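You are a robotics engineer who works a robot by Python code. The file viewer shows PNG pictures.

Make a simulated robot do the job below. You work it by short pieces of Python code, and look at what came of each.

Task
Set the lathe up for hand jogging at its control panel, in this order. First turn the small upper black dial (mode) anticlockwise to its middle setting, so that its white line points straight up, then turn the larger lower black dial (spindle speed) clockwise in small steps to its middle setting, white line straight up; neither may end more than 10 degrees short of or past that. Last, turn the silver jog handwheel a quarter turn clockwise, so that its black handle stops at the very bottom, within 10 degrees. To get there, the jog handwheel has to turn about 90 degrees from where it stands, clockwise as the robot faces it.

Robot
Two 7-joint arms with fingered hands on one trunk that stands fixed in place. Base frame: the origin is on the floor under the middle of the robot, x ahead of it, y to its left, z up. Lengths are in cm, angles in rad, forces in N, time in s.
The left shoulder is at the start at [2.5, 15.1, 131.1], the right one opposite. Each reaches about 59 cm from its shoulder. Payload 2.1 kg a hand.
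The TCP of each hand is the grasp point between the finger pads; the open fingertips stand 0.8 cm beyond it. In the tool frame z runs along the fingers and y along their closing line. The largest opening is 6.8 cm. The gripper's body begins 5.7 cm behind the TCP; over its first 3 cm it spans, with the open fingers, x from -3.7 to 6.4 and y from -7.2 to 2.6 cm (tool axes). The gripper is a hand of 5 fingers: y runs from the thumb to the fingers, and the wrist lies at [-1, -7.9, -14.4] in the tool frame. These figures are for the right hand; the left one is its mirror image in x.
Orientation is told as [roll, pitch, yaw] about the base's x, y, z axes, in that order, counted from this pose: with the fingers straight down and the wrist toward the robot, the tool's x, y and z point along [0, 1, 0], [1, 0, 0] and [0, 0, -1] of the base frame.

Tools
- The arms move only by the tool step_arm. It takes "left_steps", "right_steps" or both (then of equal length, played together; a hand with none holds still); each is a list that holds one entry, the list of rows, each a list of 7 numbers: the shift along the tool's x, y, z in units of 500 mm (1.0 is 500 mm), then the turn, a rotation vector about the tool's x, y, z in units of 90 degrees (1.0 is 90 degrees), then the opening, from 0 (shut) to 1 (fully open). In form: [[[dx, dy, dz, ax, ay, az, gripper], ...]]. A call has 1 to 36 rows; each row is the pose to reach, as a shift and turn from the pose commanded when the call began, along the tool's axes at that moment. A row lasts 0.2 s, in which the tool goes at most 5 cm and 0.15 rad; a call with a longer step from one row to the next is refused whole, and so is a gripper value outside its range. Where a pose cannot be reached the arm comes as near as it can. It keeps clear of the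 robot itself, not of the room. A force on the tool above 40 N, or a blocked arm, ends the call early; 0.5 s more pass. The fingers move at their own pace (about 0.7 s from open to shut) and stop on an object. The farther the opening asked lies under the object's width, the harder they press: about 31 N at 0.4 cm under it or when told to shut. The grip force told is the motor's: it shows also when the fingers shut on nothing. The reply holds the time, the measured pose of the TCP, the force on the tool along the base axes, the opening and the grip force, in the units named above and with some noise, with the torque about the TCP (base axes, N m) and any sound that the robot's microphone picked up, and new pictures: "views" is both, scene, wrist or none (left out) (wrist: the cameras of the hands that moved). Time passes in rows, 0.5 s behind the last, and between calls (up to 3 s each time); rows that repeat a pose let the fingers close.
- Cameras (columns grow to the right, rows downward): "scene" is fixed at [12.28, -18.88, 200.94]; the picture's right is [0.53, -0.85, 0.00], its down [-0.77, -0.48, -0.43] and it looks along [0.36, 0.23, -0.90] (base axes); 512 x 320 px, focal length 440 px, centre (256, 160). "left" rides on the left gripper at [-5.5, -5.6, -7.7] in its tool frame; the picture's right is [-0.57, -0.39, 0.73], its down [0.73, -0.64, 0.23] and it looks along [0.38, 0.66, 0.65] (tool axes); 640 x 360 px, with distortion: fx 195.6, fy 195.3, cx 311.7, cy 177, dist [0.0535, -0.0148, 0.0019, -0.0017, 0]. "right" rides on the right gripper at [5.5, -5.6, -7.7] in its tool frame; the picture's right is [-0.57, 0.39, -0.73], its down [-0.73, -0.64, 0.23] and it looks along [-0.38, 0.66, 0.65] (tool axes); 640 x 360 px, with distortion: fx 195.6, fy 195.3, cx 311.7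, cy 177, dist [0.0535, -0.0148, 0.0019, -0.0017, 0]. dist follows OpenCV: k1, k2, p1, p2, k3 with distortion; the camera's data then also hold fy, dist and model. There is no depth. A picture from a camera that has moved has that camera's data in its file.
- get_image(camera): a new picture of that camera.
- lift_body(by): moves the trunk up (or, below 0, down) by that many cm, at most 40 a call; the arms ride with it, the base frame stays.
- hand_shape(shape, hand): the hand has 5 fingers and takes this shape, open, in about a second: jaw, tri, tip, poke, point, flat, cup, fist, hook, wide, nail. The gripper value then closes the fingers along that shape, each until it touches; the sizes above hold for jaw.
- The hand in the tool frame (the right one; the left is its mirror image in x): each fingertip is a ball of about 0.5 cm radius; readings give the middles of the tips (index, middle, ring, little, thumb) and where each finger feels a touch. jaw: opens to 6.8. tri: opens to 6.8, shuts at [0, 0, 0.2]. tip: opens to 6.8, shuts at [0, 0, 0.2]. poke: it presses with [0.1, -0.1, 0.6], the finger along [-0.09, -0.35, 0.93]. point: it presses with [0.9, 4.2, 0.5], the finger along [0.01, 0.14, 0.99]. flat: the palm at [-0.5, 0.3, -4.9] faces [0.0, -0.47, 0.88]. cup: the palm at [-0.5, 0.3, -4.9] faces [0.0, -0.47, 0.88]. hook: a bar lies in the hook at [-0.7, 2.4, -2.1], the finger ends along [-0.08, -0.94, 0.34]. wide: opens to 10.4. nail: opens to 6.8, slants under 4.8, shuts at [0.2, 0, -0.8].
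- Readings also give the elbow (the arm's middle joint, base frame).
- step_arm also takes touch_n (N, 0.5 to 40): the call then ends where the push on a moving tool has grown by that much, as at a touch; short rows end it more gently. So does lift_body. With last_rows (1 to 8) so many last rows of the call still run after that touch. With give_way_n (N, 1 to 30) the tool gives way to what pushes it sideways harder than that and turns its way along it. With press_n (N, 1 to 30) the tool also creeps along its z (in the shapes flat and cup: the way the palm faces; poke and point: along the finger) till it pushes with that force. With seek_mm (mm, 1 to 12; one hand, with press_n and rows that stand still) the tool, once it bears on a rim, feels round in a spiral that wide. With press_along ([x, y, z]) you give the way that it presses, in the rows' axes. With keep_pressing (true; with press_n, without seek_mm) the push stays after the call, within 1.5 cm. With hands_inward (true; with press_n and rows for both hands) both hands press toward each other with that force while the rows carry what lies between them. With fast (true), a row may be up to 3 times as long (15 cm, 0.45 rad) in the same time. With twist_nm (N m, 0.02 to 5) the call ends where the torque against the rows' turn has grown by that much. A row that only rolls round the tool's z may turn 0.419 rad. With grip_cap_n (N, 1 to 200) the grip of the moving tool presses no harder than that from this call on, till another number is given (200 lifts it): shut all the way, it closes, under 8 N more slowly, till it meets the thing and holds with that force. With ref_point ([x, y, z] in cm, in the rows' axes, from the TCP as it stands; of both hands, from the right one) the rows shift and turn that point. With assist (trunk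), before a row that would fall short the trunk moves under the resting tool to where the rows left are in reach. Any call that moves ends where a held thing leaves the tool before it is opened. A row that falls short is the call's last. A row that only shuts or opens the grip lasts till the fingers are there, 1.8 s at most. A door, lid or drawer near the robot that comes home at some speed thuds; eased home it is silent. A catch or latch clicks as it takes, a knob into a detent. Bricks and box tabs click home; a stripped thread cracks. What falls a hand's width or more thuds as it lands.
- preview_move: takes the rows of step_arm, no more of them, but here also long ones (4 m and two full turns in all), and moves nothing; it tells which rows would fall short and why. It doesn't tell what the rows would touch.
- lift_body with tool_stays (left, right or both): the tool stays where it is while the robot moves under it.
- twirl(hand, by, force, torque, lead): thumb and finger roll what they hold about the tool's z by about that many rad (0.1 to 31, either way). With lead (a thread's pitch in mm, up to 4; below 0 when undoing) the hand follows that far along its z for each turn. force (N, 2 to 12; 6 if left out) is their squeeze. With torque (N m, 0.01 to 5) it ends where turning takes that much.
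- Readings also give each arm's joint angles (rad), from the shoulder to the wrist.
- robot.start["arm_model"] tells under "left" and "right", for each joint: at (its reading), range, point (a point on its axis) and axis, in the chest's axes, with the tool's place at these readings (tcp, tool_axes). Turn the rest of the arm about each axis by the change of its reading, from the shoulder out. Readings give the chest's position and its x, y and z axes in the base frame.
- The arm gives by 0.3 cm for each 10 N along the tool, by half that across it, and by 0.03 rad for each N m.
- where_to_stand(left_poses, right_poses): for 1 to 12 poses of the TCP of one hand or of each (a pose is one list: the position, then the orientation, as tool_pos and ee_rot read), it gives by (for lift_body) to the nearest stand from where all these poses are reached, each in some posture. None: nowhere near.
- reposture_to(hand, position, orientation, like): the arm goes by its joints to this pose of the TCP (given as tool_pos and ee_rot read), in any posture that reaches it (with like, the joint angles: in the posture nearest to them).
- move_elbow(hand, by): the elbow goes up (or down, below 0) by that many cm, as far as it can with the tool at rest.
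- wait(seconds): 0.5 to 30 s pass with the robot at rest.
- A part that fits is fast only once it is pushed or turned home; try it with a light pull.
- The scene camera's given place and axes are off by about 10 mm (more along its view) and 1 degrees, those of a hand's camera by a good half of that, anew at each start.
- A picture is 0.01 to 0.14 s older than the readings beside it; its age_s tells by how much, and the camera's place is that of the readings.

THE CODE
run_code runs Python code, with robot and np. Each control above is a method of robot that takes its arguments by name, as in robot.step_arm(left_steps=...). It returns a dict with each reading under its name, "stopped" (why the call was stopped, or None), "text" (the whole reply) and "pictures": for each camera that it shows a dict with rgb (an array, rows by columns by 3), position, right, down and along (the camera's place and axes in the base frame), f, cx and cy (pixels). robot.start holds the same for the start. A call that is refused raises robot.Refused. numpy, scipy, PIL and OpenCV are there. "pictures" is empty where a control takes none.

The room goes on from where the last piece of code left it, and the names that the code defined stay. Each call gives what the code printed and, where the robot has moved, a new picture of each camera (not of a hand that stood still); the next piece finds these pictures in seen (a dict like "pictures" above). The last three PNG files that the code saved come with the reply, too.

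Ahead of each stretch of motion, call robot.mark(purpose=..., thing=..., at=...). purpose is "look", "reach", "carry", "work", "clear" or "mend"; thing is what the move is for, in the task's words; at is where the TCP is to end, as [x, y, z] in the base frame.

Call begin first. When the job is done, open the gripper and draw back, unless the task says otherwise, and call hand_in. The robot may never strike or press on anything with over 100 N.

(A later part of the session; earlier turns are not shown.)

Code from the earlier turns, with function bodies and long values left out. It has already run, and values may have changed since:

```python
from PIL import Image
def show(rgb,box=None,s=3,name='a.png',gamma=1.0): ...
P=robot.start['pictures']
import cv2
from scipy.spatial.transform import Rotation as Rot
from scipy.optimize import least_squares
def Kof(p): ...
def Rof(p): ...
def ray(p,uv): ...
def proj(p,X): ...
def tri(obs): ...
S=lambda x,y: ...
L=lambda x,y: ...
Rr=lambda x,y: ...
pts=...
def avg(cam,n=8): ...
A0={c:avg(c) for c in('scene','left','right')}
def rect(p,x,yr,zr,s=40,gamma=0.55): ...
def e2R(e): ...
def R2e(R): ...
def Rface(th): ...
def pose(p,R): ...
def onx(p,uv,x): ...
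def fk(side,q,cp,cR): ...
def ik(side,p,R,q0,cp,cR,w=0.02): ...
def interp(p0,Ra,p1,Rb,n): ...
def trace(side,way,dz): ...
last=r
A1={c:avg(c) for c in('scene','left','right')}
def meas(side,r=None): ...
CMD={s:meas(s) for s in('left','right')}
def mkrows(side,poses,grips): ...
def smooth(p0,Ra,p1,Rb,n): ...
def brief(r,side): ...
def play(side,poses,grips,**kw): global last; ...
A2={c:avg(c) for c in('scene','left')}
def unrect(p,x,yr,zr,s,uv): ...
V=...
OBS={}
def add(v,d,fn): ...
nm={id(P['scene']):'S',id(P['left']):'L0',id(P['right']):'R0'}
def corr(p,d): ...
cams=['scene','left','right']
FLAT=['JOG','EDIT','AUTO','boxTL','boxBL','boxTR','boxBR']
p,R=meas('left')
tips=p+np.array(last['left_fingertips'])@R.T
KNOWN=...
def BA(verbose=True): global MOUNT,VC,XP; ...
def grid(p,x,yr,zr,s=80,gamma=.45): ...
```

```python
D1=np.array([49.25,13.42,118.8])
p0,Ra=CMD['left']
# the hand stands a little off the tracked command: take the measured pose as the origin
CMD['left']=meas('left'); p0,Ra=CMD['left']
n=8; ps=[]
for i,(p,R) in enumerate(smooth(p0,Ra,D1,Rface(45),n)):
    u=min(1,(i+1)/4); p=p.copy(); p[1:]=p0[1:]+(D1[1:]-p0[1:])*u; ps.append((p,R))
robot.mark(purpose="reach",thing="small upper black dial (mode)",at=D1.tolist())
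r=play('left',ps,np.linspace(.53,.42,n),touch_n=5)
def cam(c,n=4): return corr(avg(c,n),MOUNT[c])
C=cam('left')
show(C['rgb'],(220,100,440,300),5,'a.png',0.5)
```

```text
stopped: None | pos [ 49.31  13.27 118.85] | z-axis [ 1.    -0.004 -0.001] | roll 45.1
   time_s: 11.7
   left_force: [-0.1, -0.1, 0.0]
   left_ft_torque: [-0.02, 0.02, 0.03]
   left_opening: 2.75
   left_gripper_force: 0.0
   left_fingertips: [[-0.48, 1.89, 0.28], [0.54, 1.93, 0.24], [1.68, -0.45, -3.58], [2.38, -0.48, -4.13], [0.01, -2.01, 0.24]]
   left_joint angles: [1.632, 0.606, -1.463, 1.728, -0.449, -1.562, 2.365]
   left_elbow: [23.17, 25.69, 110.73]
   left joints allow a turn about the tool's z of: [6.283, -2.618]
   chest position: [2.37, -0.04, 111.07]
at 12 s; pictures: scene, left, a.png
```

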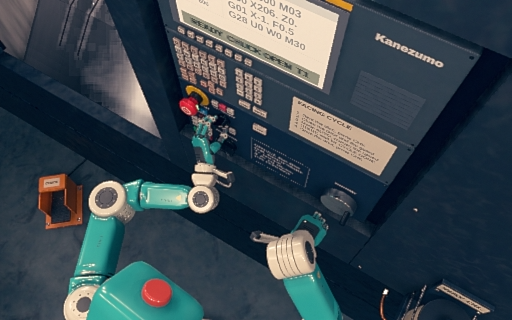

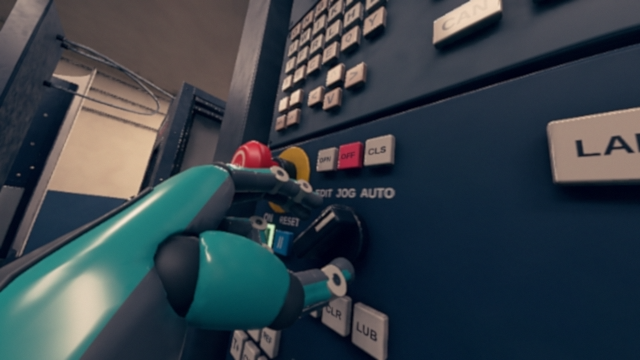

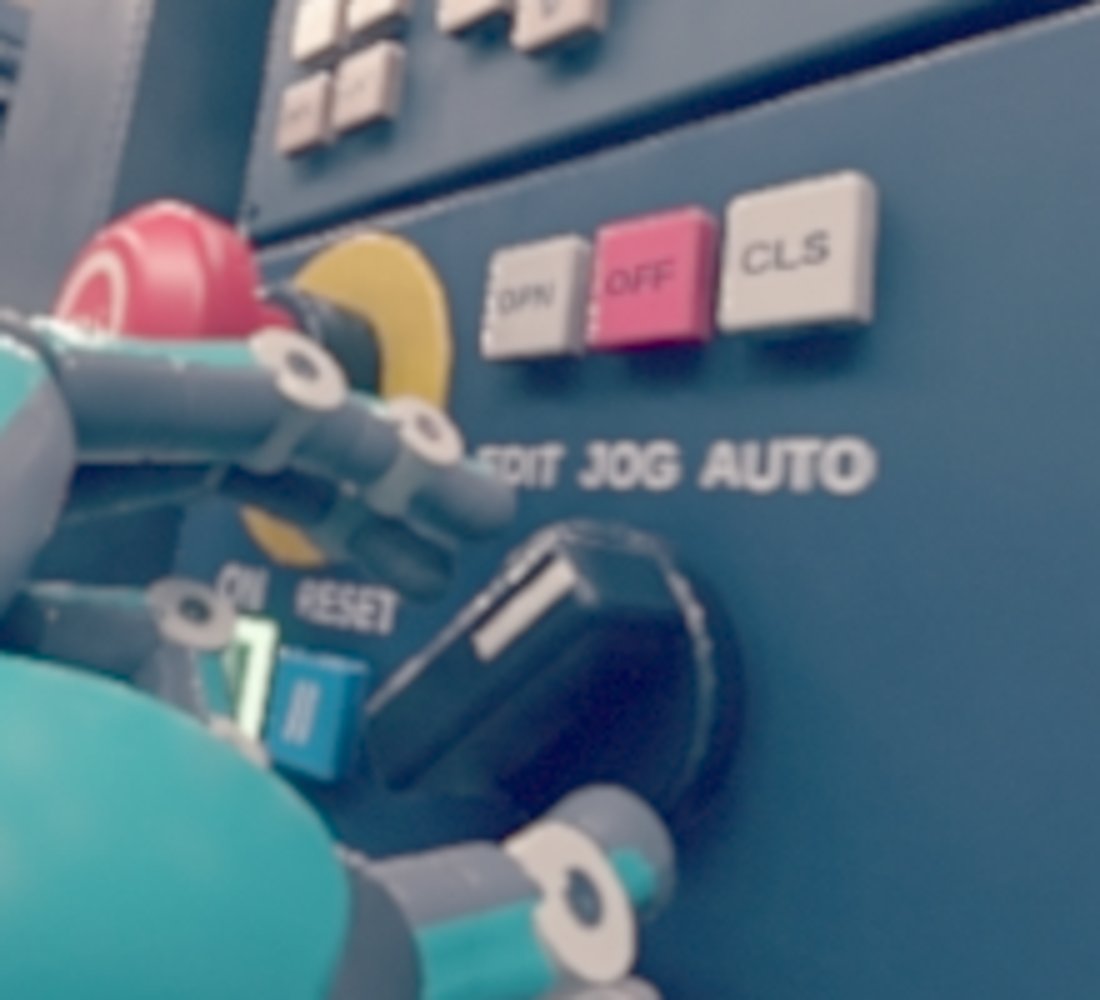

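```python
A3=avg('left',8); V['L3']=(A3,'left')
add('L3',dict(OPN=(525,298),OFF=(638,277),CLS=(784,253),JOG=(630,466),AUTO=(783,466),w_out=(567,569),w_in=(482,648)),lambda uv:(220+uv[0]/5-.5,100+uv[1]/5-.5))
add('L2',dict(w_out=(834,487),w_in=(739,557)),lambda uv:(280+uv[0]/6-.5,140+uv[1]/6-.5))
add('L1',dict(w_out=(503,422),w_in=(521,507)),lambda uv:(200+uv[0]/7-.5,80+uv[1]/7-.5))
add('L2',dict(tailA=(592,612),tailB=(643,686)),lambda uv:(280+uv[0]/6-.5,140+uv[1]/6-.5))
add('L3',dict(tailA=(364,715),tailB=(386,789)),lambda uv:(220+uv[0]/5-.5,100+uv[1]/5-.5))
BA(['JOG','OFF','CLR','w_out','w_in','tailA','tailB','W_out','W_in','estop'])
Image.fromarray(np.vstack([np.hstack([grid(VC[v],x,(10,17),(115.5,122.5),70) for x in(51.2,50.6,48.7)]) for v in('L2','L3')])).save('a.png')
print(robot.get_image(camera='left')['text'])
```

```text
rms 0.5911603049099464 plane [51.346  0.002  0.001] [0.138 0.007 0.003]
[[ 0.039  0.135 -1.232  0.01   0.001  0.014]
 [-0.222 -0.573  0.804  0.     0.005 -0.007]
 [-0.189 -0.127 -0.366 -0.    -0.001 -0.003]]
OFF [ 50.838  13.341 123.587] [0.12  0.124 0.073] {'L1': 0.1, 'L2': 0.2, 'L3': 0.2}
JOG [ 51.38   13.605 121.346] [0.118 0.124 0.069] {'L1': 0.2, 'L2': 0.1, 'L0': 0.7, 'L3': 0.0}
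CLR [ 51.029  13.419 115.064] [0.246 0.151 0.105] {'L1': 0.4, 'L2': 0.2}
w_out [ 48.825  12.233 119.919] [0.123 0.122 0.067] {'L1': 0.9, 'L2': 0.5, 'L3': 0.3}
w_in [ 48.79   13.201 119.063] [0.125 0.126 0.066] {'L1': 1.1, 'L2': 0.1, 'L3': 0.2}
W_out [ 48.873  16.1   108.095] [0.218 0.207 0.321] {'L1': 0.4, 'S': 0.3, 'L0': 0.6, 'R0': 0.5}
W_in [ 48.799  13.997 107.54 ] [0.226 0.224 0.421] {'L1': 1.2, 'S': 0.2, 'L0': 0.9, 'R0': 0.4}
estop [ 46.917  20.057 122.661] [0.113 0.139 0.08 ] {'S': 0.2, 'L0': 0.1, 'L2': 0.1}
tailA [ 48.888  14.978 118.141] [0.139 0.143 0.069] {'L2': 0.2, 'L3': 0.2}
tailB [ 48.695  14.207 117.532] [0.137 0.138 0.076] {'L2': 0.9, 'L3': 0.4}
taken
at 12 s; pictures: a.png
```

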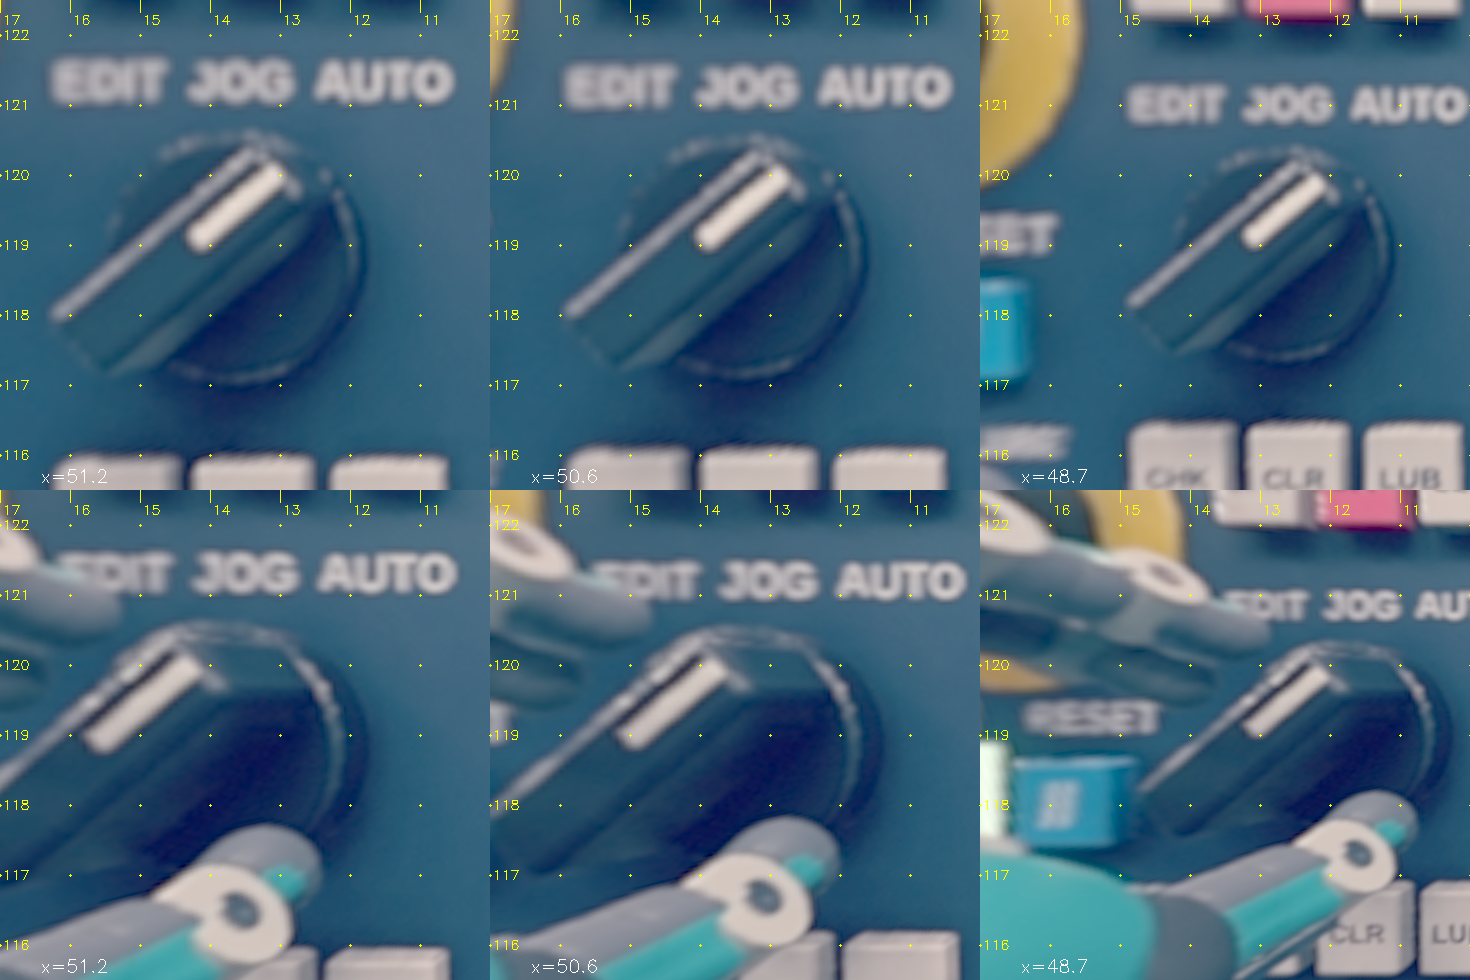

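```python
D1=np.array([49.35,13.5,118.85])
robot.mark(purpose="work",thing="small upper black dial (mode)",at=[49.35,13.4,118.85])
ps=smooth(*CMD['left'],D1,Rface(48.5),2)+[(D1,Rface(48.5))]*3
r=play('left',ps,[.3,.15,0,0,0],grip_cap_n=16)
C=cam('left')
Image.fromarray(grid(C,48.8,(9,18),(114.5,123.5),90)).save('a.png')
```

```text
stopped: None | pos [ 49.3   13.34 119.04] | z-axis [ 1.    -0.004  0.003] | roll 48.5
   time_s: 13.8
   left_force: [-0.8, 1.8, 1.7]
   left_mean force: [-0.1, 0.62, 1.73]
   left_ft_torque: [0.01, -0.01, 0.01]
   left_opening: 0.59
   left_gripper_force: 16.5
   left_fingertips: [[-0.61, 0.52, 0.24], [0.74, 0.57, 0.21], [1.56, -0.49, -3.89], [2.29, -0.44, -4.35], [-0.08, -0.89, 0.12]]
   left_touch: [[-0.55, 0.35, 0.21], [0.69, 0.45, 0.22], -, -, [-0.02, -0.53, 0.03]]
   left_joint angles: [1.635, 0.62, -1.482, 1.721, -0.476, -1.527, 2.346]
   left_elbow: [23.06, 25.66, 111.35]
   left joints allow a turn about the tool's z of: [6.109, -2.793]
   chest position: [2.34, -0.04, 111.07]
at 14 s; pictures: scene, left, a.png
```

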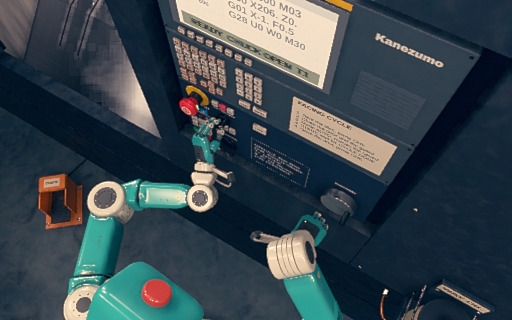

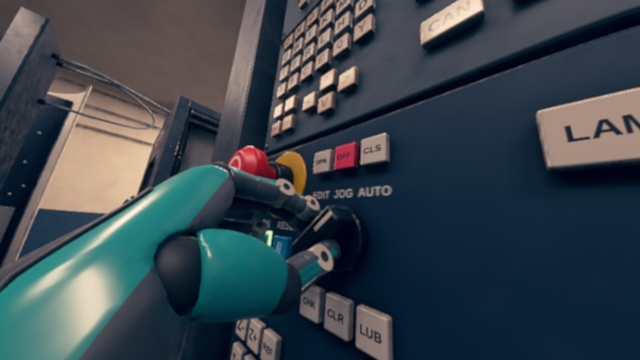

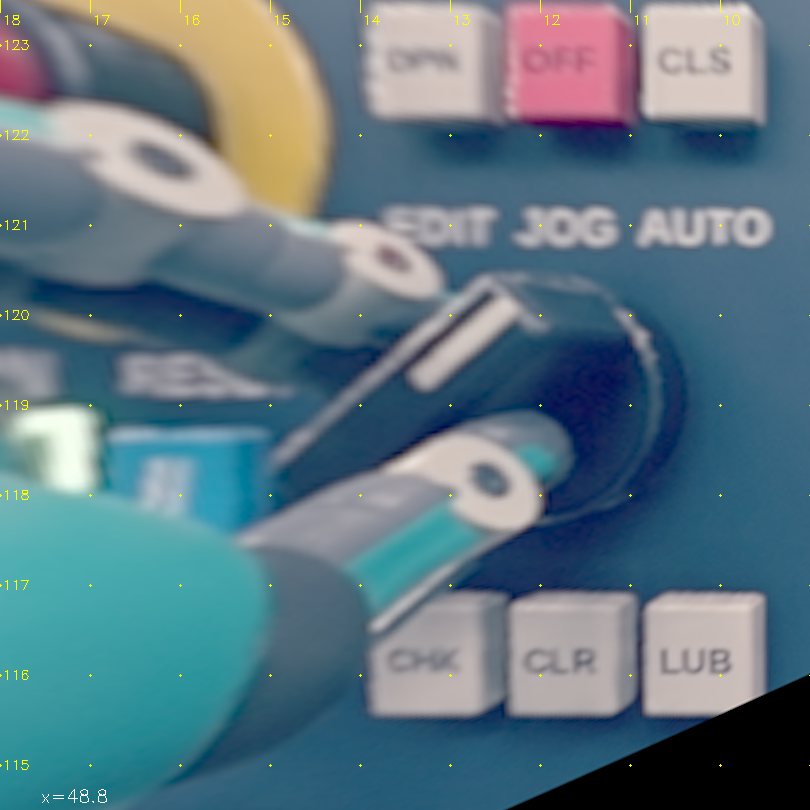

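```python
robot.mark(purpose="work",thing="small upper black dial (mode)",at=[49.35,13.4,118.85])
ps=smooth(*CMD['left'],D1,Rface(0),9)+[(D1,Rface(0))]
r=play('left',ps,0,twist_nm=0.7)
C=cam('left')
Image.fromarray(grid(C,48.8,(9,18),(114.5,123.5),90)).save('a.png')
```

```text
stopped: None | pos [ 49.29  13.34 119.01] | z-axis [ 1.    -0.001  0.003] | roll -0.3
   time_s: 16.3
   left_force: [-0.1, 1.5, -0.1]
   left_ft_torque: [0.01, 0.02, 0.03]
   left_opening: 0.53
   left_gripper_force: 15.9
   left_fingertips: [[-0.39, 0.5, 0.14], [0.66, 0.46, 0.25], [1.56, -0.44, -4.15], [2.42, -0.41, -4.58], [0.09, -0.91, 0.11]]
   left_touch: [[-0.39, 0.39, 0.22], [0.71, 0.28, 0.19], -, -, [0.05, -0.71, 0.14]]
   left_joint angles: [1.491, 0.363, -1.009, 1.611, -0.272, -1.778, 2.634]
   left_elbow: [25.31, 20.94, 108.92]
   left joints allow a turn about the tool's z of: [6.283, -1.92]
   chest position: [2.53, -0.12, 111.03]
   heard: click
at 16 s; pictures: scene, left, a.png
```

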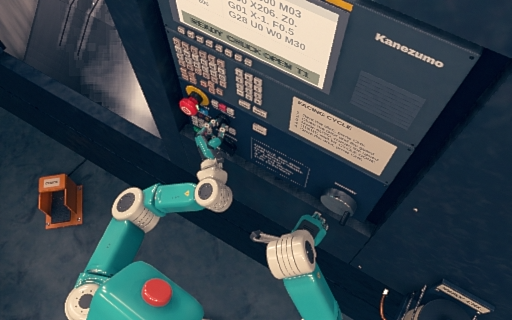

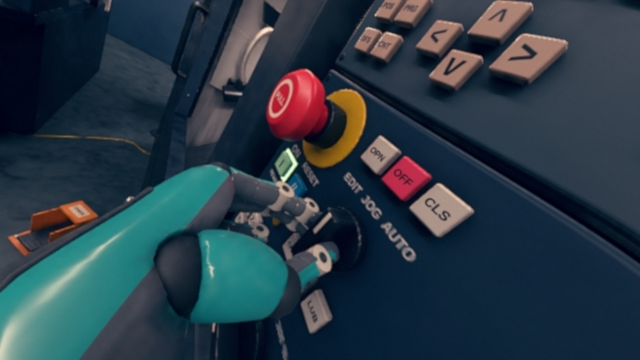

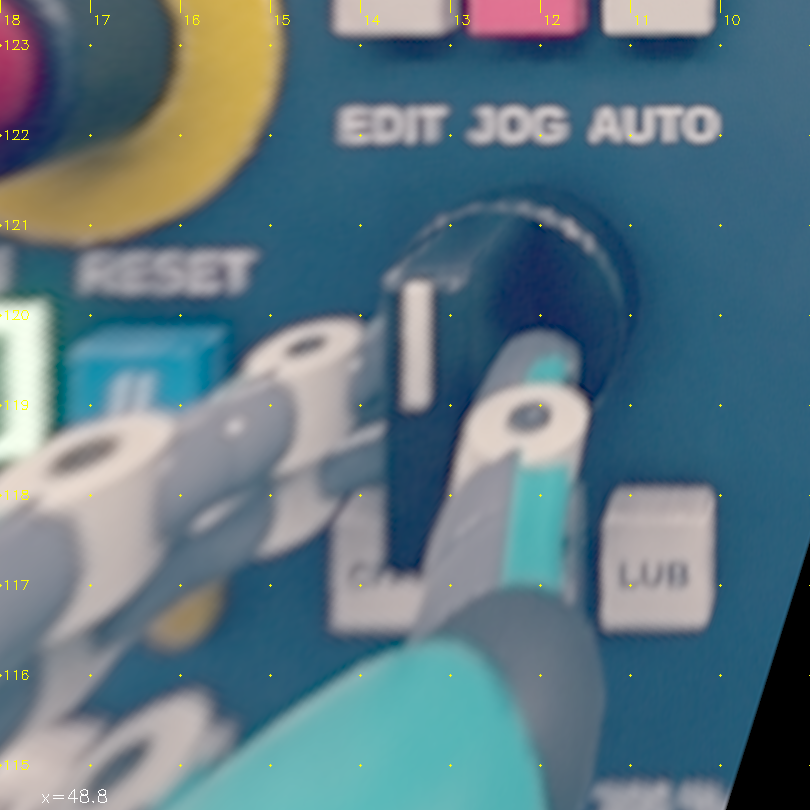

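```python
V['L4']=(avg('left',6),'left')
D2=np.array([49.35,13.4,107.4])
def toD2(th,n=14):
    out=[(D1,Rface(0))]*2; g=[.25,.42]
    out+=[(D1-[1.2,0,0],Rface(0)),(D1-[2.8,0,0],Rface(0))]; g+=[.45,.45]
    for t in np.linspace(0,1,n+1)[1:]:
        u=0.4*t+0.6*(3*t**2-2*t**3)
        x=46.55-2.3*np.sin(min(1,t*2.5)*np.pi/2)+0.5*max(0,(t-.7)/.3)
        out.append((np.array([x,D1[1]+(D2[1]-D1[1])*u,D1[2]+(D2[2]-D1[2])*u]),Rface(th*u))); g.append(.45+.05*t)
    return out,g
for th,te in((-75,0),(105,180)):
    ps,gs=toD2(th,13 if th<0 else 17)
    extra=[(D2,Rface(th))]+[(D2,Rface(t)) for t in np.linspace(th,te+5,9)[1:]]
    print(th,robot.preview_move(left_steps=[mkrows('left',ps+extra,gs+[.4]*len(extra))])['text'])
```

```text
-75 every row is in reach
left fingertips at the last pose, as now bent (base frame): [[49.5, 13.7, 107.8], [49.5, 13.8, 106.8], [45.1, 13.0, 105.8], [44.7, 13.1, 105.0], [49.4, 12.4, 107.3]]
105 left hand would fall short: row 30 (row 30: joint 2, 7 at its end (1 is at the shoulder); short by 0.2 cm and 1.047 rad; another posture of the arm reaches the last pose; with assist the robot looks for a place from which the rows are in reach)
left fingertips at the last pose, as now bent (base frame): [[49.5, 12.8, 107.1], [49.5, 12.7, 108.1], [45.1, 13.6, 109.1], [44.7, 13.5, 109.9], [49.4, 14.2, 107.6]]
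at 16 s; pictures: scene
```

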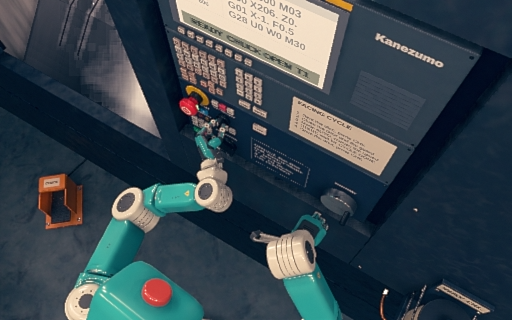

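```python
ps,gs=toD2(-75,13)
robot.mark(purpose="clear",thing="small upper black dial (mode)",at=[46.5,13.4,118.85])
r=play('left',ps[:4],gs[:4])
V['L5']=(avg('left',4),'left')
robot.mark(purpose="reach",thing="larger lower black dial (spindle speed)",at=D2.tolist())
r=play('left',ps[4:],gs[4:])
V['L6']=(avg('left',8),'left')
C=corr(V['L6'][0],MOUNT['left'])
Image.fromarray(np.hstack([grid(C,x,(8,19),(102,113),65) for x in(50.7,48.8)])).save('a.png')
Image.fromarray(grid(corr(V['L5'][0],MOUNT['left']),48.8,(9,18),(114.5,123.5),70)).save('b.png')
show(C['rgb'],(240,100,480,320),5,'c.png',0.5)
```

```text
stopped: None | pos [ 46.44  13.41 119.05] | z-axis [ 1.    -0.003  0.003] | roll -0.2
   time_s: 18.5
   left_force: [-0.1, -0.4, -0.1]
   left_ft_torque: [-0.01, -0.03, -0.01]
   left_opening: 3.01
   left_gripper_force: 0.1
   left_fingertips: [[-0.58, 2.04, 0.29], [0.64, 1.98, 0.32], [1.58, -0.52, -3.65], [2.44, -0.5, -4.14], [0.0, -2.01, 0.14]]
   left_joint angles: [1.396, 0.37, -0.906, 1.796, -0.358, -1.874, 2.515]
   left_elbow: [24.82, 21.38, 106.89]
   left joints allow a turn about the tool's z of: [6.283, -1.92]
   chest position: [2.37, -0.1, 111.09]
stopped: None | pos [ 44.62  13.3  107.47] | z-axis [ 1.    -0.005 -0.001] | roll -74.9
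   time_s: 22.4
   left_force: [0.2, -0.3, 0.4]
   left_ft_torque: [-0.03, -0.01, -0.01]
   left_opening: 3.31
   left_gripper_force: 0.0
   left_fingertips: [[-0.6, 2.19, 0.29], [0.57, 2.15, 0.23], [1.58, -0.52, -3.65], [2.44, -0.5, -4.14], [0.04, -2.18, 0.2]]
   left_joint angles: [0.846, -0.073, -0.164, 2.023, -0.262, -1.868, 3.0]
   left_elbow: [20.76, 13.3, 96.95]
   left joints allow a turn about the tool's z of: [5.061, -0.524]
   chest position: [2.46, -0.16, 111.2]
at 22 s; pictures: scene, left, a.png, b.png, c.png
```

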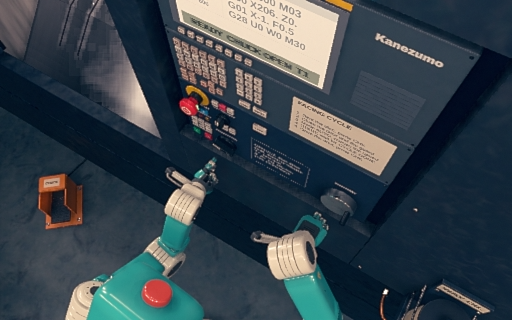

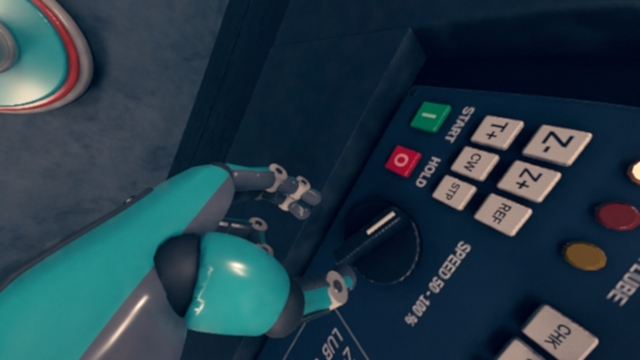

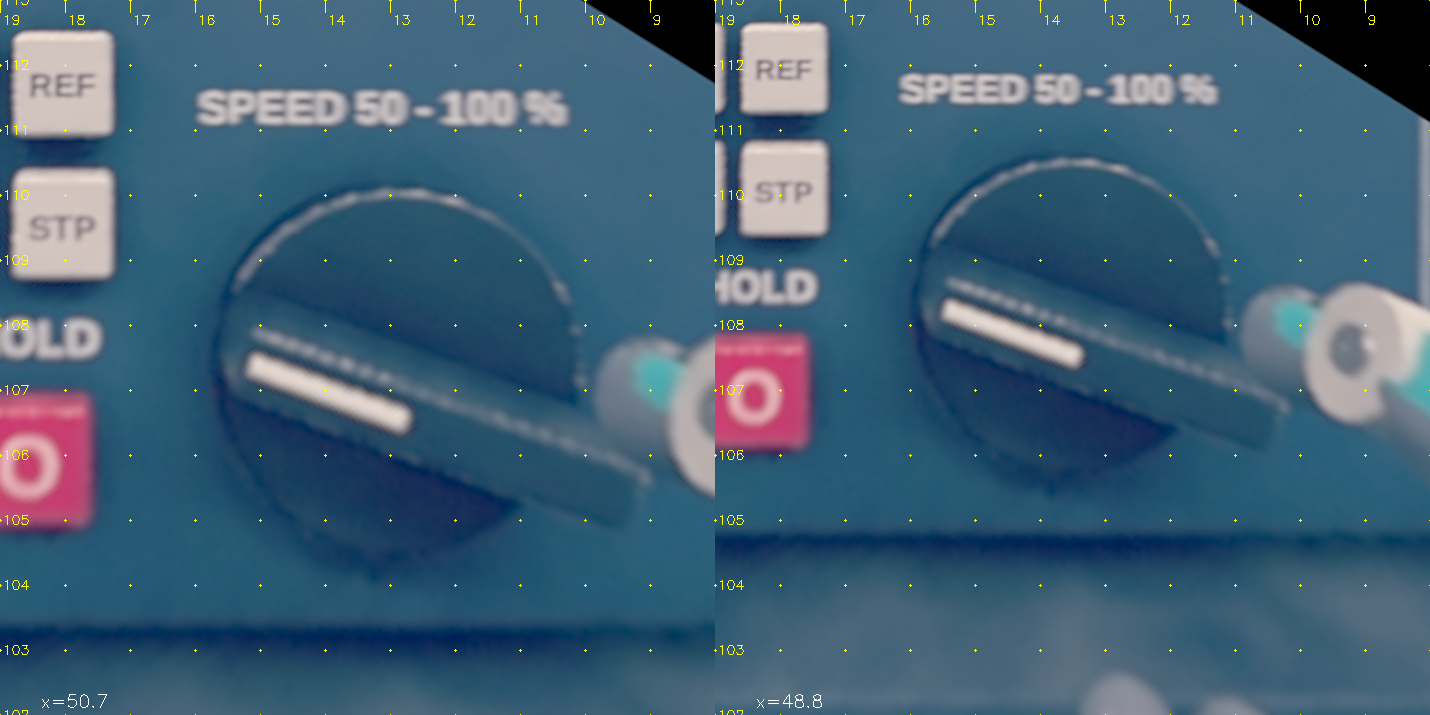

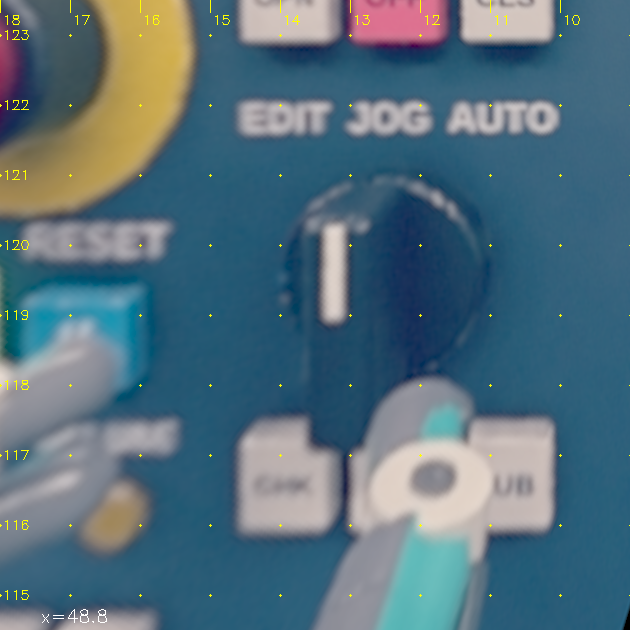

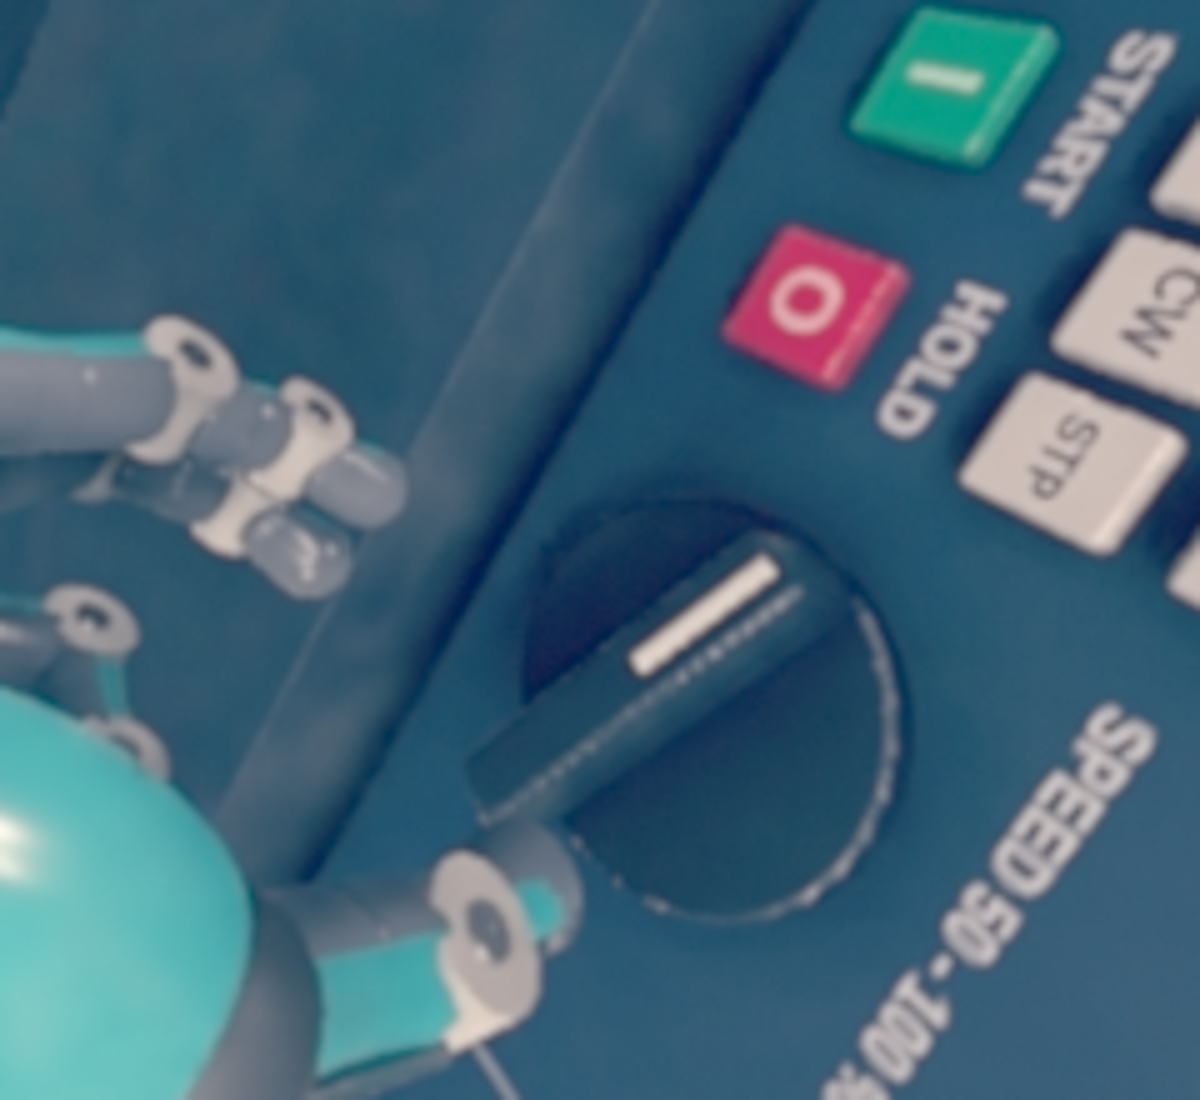

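```python
def rawpx(box,s): return lambda uv:(box[0]+uv[0]/s-.5,box[1]+uv[1]/s-.5)
C5=corr(V['L5'][0],MOUNT['left']);C4=corr(V['L4'][0],MOUNT['left']);C6=corr(V['L6'][0],MOUNT['left'])
add('L5',dict(JOG=(389,119),EDIT=(285,119),AUTO=(503,119),w2_out=(333,226),w2_in=(333,323)),lambda uv:unrect(C5,48.8,(9,18),(114.5,123.5),70,uv))
add('L4',dict(JOG=(517,125),EDIT=(392,125),AUTO=(654,125),LUB=(654,576),w2_out=(418,281),w2_in=(416,412)),lambda uv:unrect(C4,48.8,(9,18),(114.5,123.5),90,uv))
add('L6',dict(W_out=(770,563),W_in=(634,668),red=(807,300),green=(945,78)),rawpx((240,100),5))
add('L6',dict(REF=(62,85),STP=(62,229),SPEED=(383,108)),lambda uv:unrect(C6,50.7,(8,19),(102,113),65,uv))
add('L2',dict(REF=(226,585),STP=(224,655)),lambda uv:unrect(A2['left'],51.3,(2,26),(98,130),30,uv))
add('L1',dict(W_out=(882,768),W_in=(970,703),red=(840,817)),rawpx((200,80),7))
FLAT.append('SPEED')
BA(['JOG','OFF','CLR','w_out','w_in','w2_out','w2_in','W_out','W_in','red','green','REF','STP','SPEED','handle_tip','handle_base'])
Image.fromarray(np.hstack([grid(VC['L6'],x,(8,19),(102,113),65) for x in(50.6,48.8)])).save('a.png')
```

```text
rms 0.6129570754337811 plane [51.13   0.005  0.001] [0.116 0.007 0.003]
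[[ 0.051 -0.013 -1.166  0.006  0.001  0.014]
 [-0.216 -0.666  0.676 -0.     0.009 -0.006]
 [-0.1    0.048 -0.468 -0.001 -0.001 -0.005]]
OFF [ 50.67   13.131 123.615] [0.106 0.071 0.065] {'L1': 0.1, 'L2': 0.2, 'L3': 0.1}
JOG [ 51.199  13.4   121.388] [0.094 0.061 0.059] {'L1': 0.1, 'L2': 0.1, 'L0': 0.8, 'L3': 0.2, 'L5': 0.1, 'L4': 0.2}
CLR [ 50.764  13.181 115.17 ] [0.216 0.097 0.091] {'L1': 0.3, 'L2': 0.1}
w_out [ 48.653  12.035 119.974] [0.108 0.07  0.061] {'L1': 1.0, 'L2': 0.5, 'L3': 0.3}
w_in [ 48.619  12.995 119.126] [0.113 0.076 0.059] {'L1': 1.0, 'L2': 0.1, 'L3': 0.3}
red [ 50.487  18.716 106.041] [0.225 0.091 0.163] {'L1': 0.3, 'L6': 0.1}
green [ 50.61   22.061 105.985] [0.263 0.149 0.189] {'L1': 0.0, 'L6': 0.0}
W_out [ 48.452  15.67  108.462] [0.123 0.066 0.089] {'L1': 0.9, 'S': 0.2, 'L0': 1.0, 'R0': 0.3, 'L6': 0.2}
W_in [ 48.425  13.647 107.759] [0.117 0.064 0.09 ] {'L1': 0.2, 'S': 0.3, 'L0': 1.1, 'R0': 0.7, 'L6': 0.4}
SPEED [ 51.2    13.052 111.337] [0.1   0.078 0.061] {'L1': 1.5, 'L6': 0.3}
handle_tip [ 45.96  -19.681 110.188] [0.202 0.171 0.244] {'S': 0.5, 'L0': 0.4, 'R0': 1.0, 'R1': 0.1}
handle_base [ 48.84  -19.609 110.162] [0.219 0.167 0.246] {'S': 0.2, 'L0': 0.6, 'R0': 0.7, 'R1': 0.4}
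w2_out [ 48.719  13.28  120.514] [0.223 0.13  0.123] {'L5': 0.1, 'L4': 0.1}
w2_in [ 48.531  13.186 119.223] [0.217 0.127 0.151] {'L5': 0.2, 'L4': 0.1}
REF [ 50.494  18.17  111.798] [0.171 0.083 0.067] {'L6': 0.2, 'L2': 0.4}
STP [ 50.437  18.173 109.629] [0.178 0.083 0.09 ] {'L6': 0.0, 'L2': 0.0}
at 22 s; pictures: a.png
```

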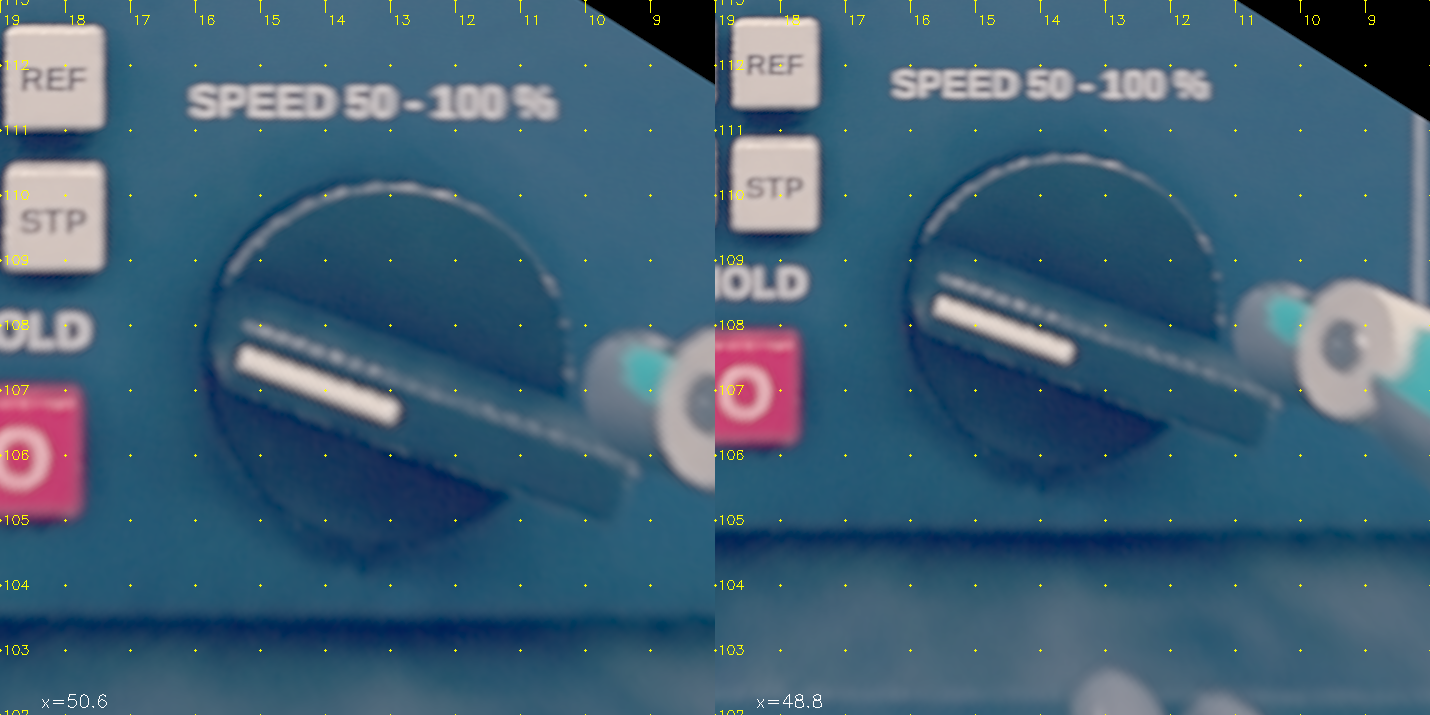

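```python
D2=np.array([49.05,13.17,107.57])
CMD['left']=meas('left')
robot.mark(purpose="reach",thing="larger lower black dial (spindle speed)",at=D2.tolist())
ps=smooth(*CMD['left'],D2,Rface(-71),6)
r=play('left',ps,np.linspace(.48,.38,6),touch_n=5)
if r['stopped'] is None:
    robot.mark(purpose="work",thing="larger lower black dial (spindle speed)",at=D2.tolist())
    r=play('left',[(D2,Rface(-71))]*3,0,grip_cap_n=16)
C=cam('left')
Image.fromarray(grid(C,48.45,(8,19),(102,113),75)).save('a.png')
```

```text
stopped: None | pos [ 49.15  13.15 107.71] | z-axis [1.    0.001 0.008] | roll -71.2
   time_s: 24.5
   left_force: [0.3, 0.6, 0.3]
   left_ft_torque: [0.02, -0.02, 0.03]
   left_opening: 2.61
   left_gripper_force: 0.1
   left_fingertips: [[-0.64, 1.83, 0.23], [0.61, 1.83, 0.27], [1.58, -0.52, -3.65], [2.44, -0.5, -4.14], [-0.01, -1.79, 0.19]]
   left_joint angles: [0.955, -0.075, -0.164, 1.735, -0.281, -1.684, 3.009]
   left_elbow: [22.0, 13.13, 98.77]
   left joints allow a turn about the tool's z of: [4.887, -0.698]
   chest position: [2.48, -0.15, 111.2]
stopped: None | pos [ 49.24  13.17 107.57] | z-axis [1.    0.002 0.004] | roll -71.3
   time_s: 26.6
   left_force: [-1.3, 1.0, 0.0]
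   left_mean force: [-0.25, 0.32, -0.34]
   left_ft_torque: [0.01, 0.01, 0.01]
   left_opening: 0.38
   left_gripper_force: 16.0
   left_fingertips: [[-0.63, 0.84, 0.3], [0.86, 0.9, 0.32], [1.56, -0.47, -4.12], [2.45, -0.55, -4.5], [0.04, -0.61, 0.17]]
   left_touch: [[-0.63, 0.52, 0.36], [0.79, 0.69, 0.29], -, -, [-0.05, -0.34, 0.22]]
   left_joint angles: [0.955, -0.075, -0.164, 1.735, -0.283, -1.686, 3.009]
   left_elbow: [22.0, 13.13, 98.77]
   left joints allow a turn about the tool's z of: [4.887, -0.698]
   chest position: [2.37, 0.03, 111.19]
at 27 s; pictures: scene, left, a.png
```

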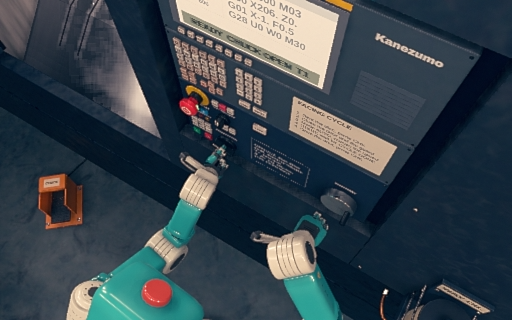

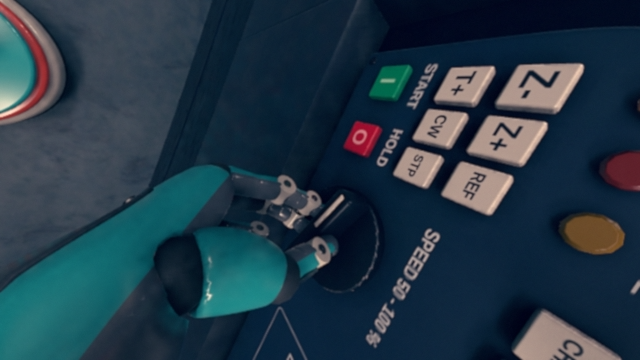

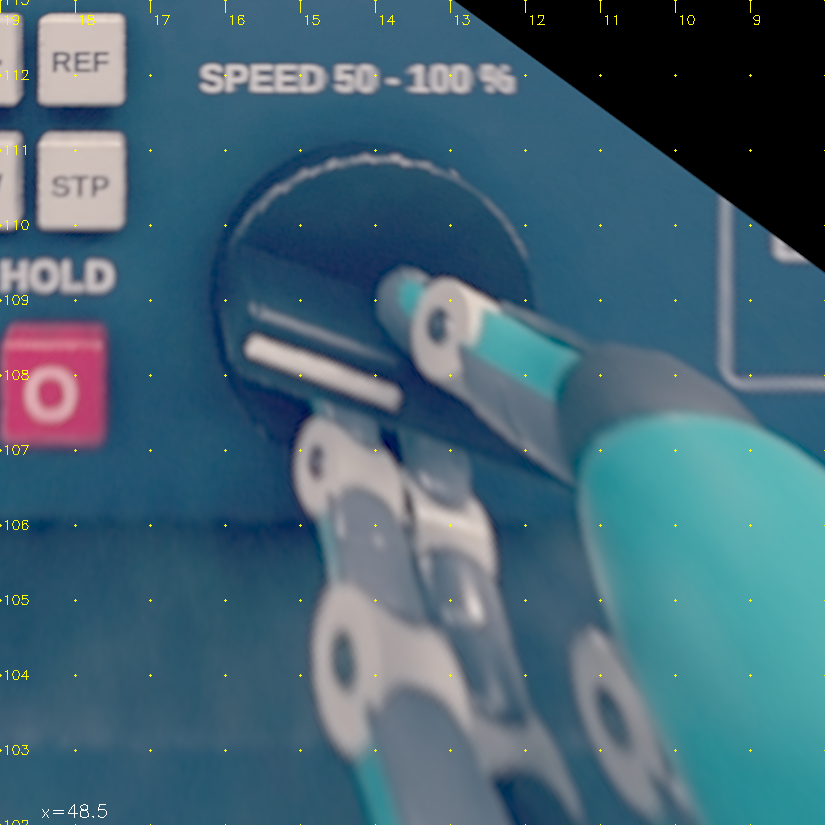

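```python
def lineang(C,c,x,th,rad=(0.2,3.0),s=60):
    yr=(c[1]-3.5,c[1]+3.5);zr=(c[2]-3.5,c[2]+3.5)
    im=rect(C,x,yr,zr,s,1.0).astype(float); g=im.min(2)
    n,lab,st,ce=cv2.connectedComponentsWithStats(np.uint8(g>110))
    exp=np.array([3.5+1.45*np.sin(np.radians(th)),3.5-1.45*np.cos(np.radians(th))])*s
    k=1+np.argmin([np.linalg.norm(ce[i]-exp)+(1e3 if st[i,4]<400 else 0) for i in range(1,n)])
    v,u=np.nonzero(lab==k); w,E=np.linalg.eigh(np.cov(u,v)); d=E[:,1]
    if d@(exp-3.5*s)<0:d=-d
    return np.degrees(np.arctan2(d[0],-d[1])),np.sqrt(12*w)/s
robot.mark(purpose="work",thing="larger lower black dial (spindle speed)",at=D2.tolist())
print(lineang(C,D2,48.45,-71))
for th in(-59,-47,-35,-23,-12):
    r=robot.step_arm(left_steps=[mkrows('left',smooth(*CMD['left'],D2,Rface(th),2),[0,0])],twist_nm=0.7); last=r
    CMD['left']=(D2,Rface(th))
    p,R=meas('left'); C=cam('left',2)
    a=lineang(C,D2,48.45,th)
    print(th,r['stopped'],p,'roll %.1f'%np.degrees(np.arctan2(R[2,1],R[1,1])),r['left_force'],r['left_ft_torque'],[l for l in r['text'].split('\n') if 'heard' in l],a)
    if r['stopped'] or abs(a[0]-th)>12: break
Image.fromarray(grid(C,48.45,(8,19),(102,113),75)).save('a.png')
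```

```text
(np.float64(-70.492552867128), array([0.17, 1.52]))
-59 None [ 49.2   13.17 107.48] roll -59.3 [-0.5, -0.3, -0.5] [-0.05, 0.0, 0.0] [] (np.float64(-60.907317263668816), array([0.184, 1.75 ]))
-47 None [ 49.2   13.2  107.52] roll -47.4 [0.4, 1.2, -0.8] [-0.01, 0.04, 0.02] [] (np.float64(-48.81451776365376), array([0.179, 1.945]))
-35 None [ 49.24  13.17 107.65] roll -35.0 [-0.4, 0.8, -0.5] [0.01, -0.01, -0.02] [] (np.float64(-35.67371587356622), array([0.182, 1.983]))
-23 None [ 49.24  13.17 107.65] roll -23.0 [-0.4, 1.1, 0.0] [-0.03, 0.0, -0.02] [] (np.float64(-22.747419033091052), array([0.174, 1.872]))
-12 None [ 49.24  13.13 107.67] roll -12.0 [-1.2, 0.1, 0.4] [-0.01, -0.01, 0.0] [] (np.float64(-10.753507628814903), array([0.183, 1.975]))
at 31 s; pictures: scene, left, a.png
```

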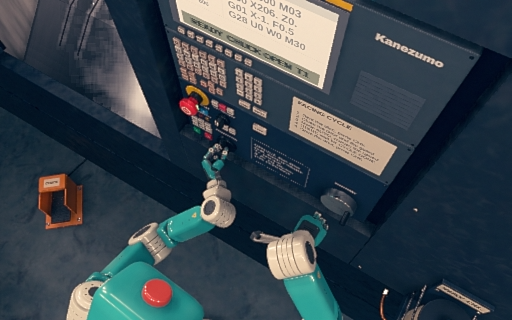

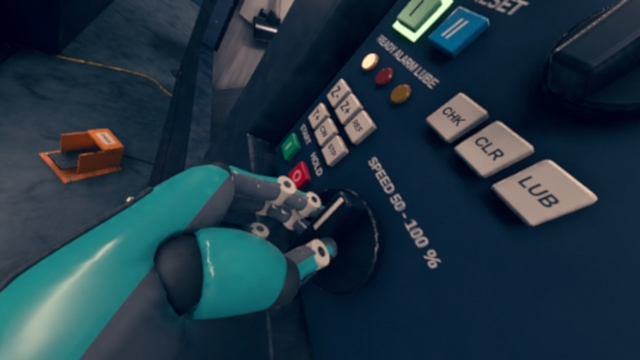

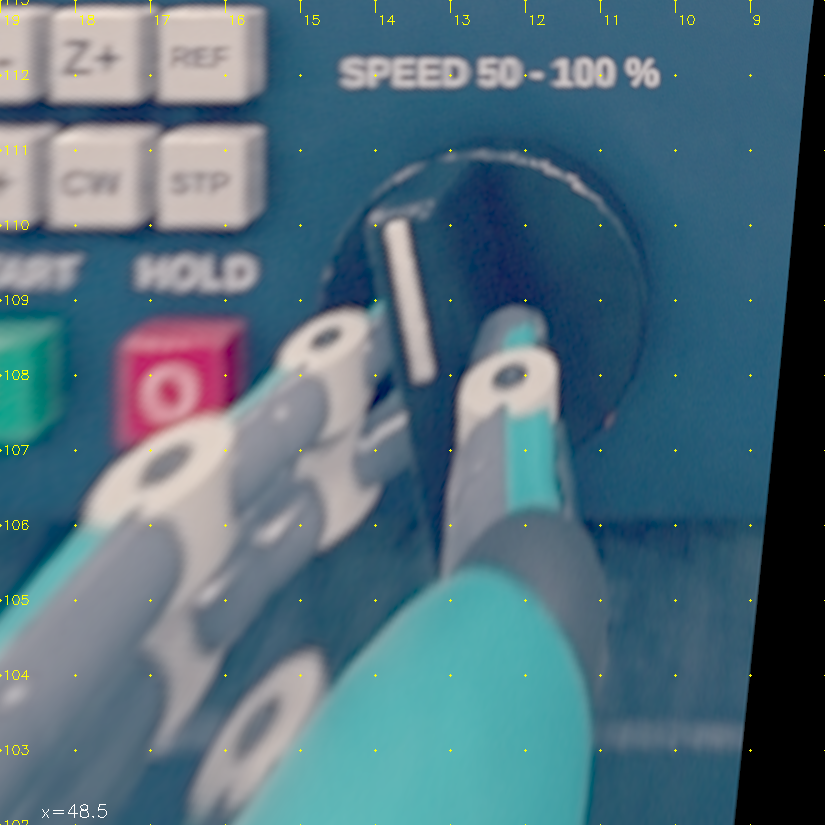

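```python
r=play('left',smooth(*CMD['left'],D2,Rface(-1),2),0,twist_nm=0.7)
C=cam('left'); print(lineang(C,D2,48.45,0))
Image.fromarray(grid(C,48.45,(8,19),(102,113),75)).save('a.png')
V['R2']=(avg('right',8),'right');V['S1']=(avg('scene',10),'scene')
CR=corr(V['R2'][0],MOUNT['right']);CS=corr(V['S1'][0],MOUNT['scene'])
Image.fromarray(np.vstack([np.hstack([grid(c,x,(-22.5,-11.5),(105,116),45) for c in(CR,CS,VC['L0'])]) for x in(48.85,46.0)])).save('b.png')
```

```text
stopped: None | pos [ 49.23  13.15 107.66] | z-axis [1.    0.    0.004] | roll -1.4
   time_s: 31.3
   left_force: [0.0, -0.6, 0.5]
   left_ft_torque: [-0.07, 0.02, 0.0]
   left_opening: 0.44
   left_gripper_force: 16.2
   left_fingertips: [[-0.65, 0.66, 0.31], [0.71, 0.83, 0.19], [1.56, -0.31, -4.29], [2.39, -0.3, -4.63], [0.18, -0.7, 0.24]]
   left_touch: [[-0.56, 0.51, 0.25], [0.74, 0.57, 0.18], -, -, [0.22, -0.54, 0.25]]
   left_joint angles: [0.942, 0.23, -0.742, 1.648, -0.745, -1.552, 2.637]
   left_elbow: [21.89, 18.6, 98.35]
   left joints allow a turn about the tool's z of: [3.665, -1.92]
   chest position: [2.44, 0.01, 111.11]
   heard: click
(np.float64(1.3043109103121497), array([0.192, 1.94 ]))
at 31 s; pictures: scene, left, a.png, b.png
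```

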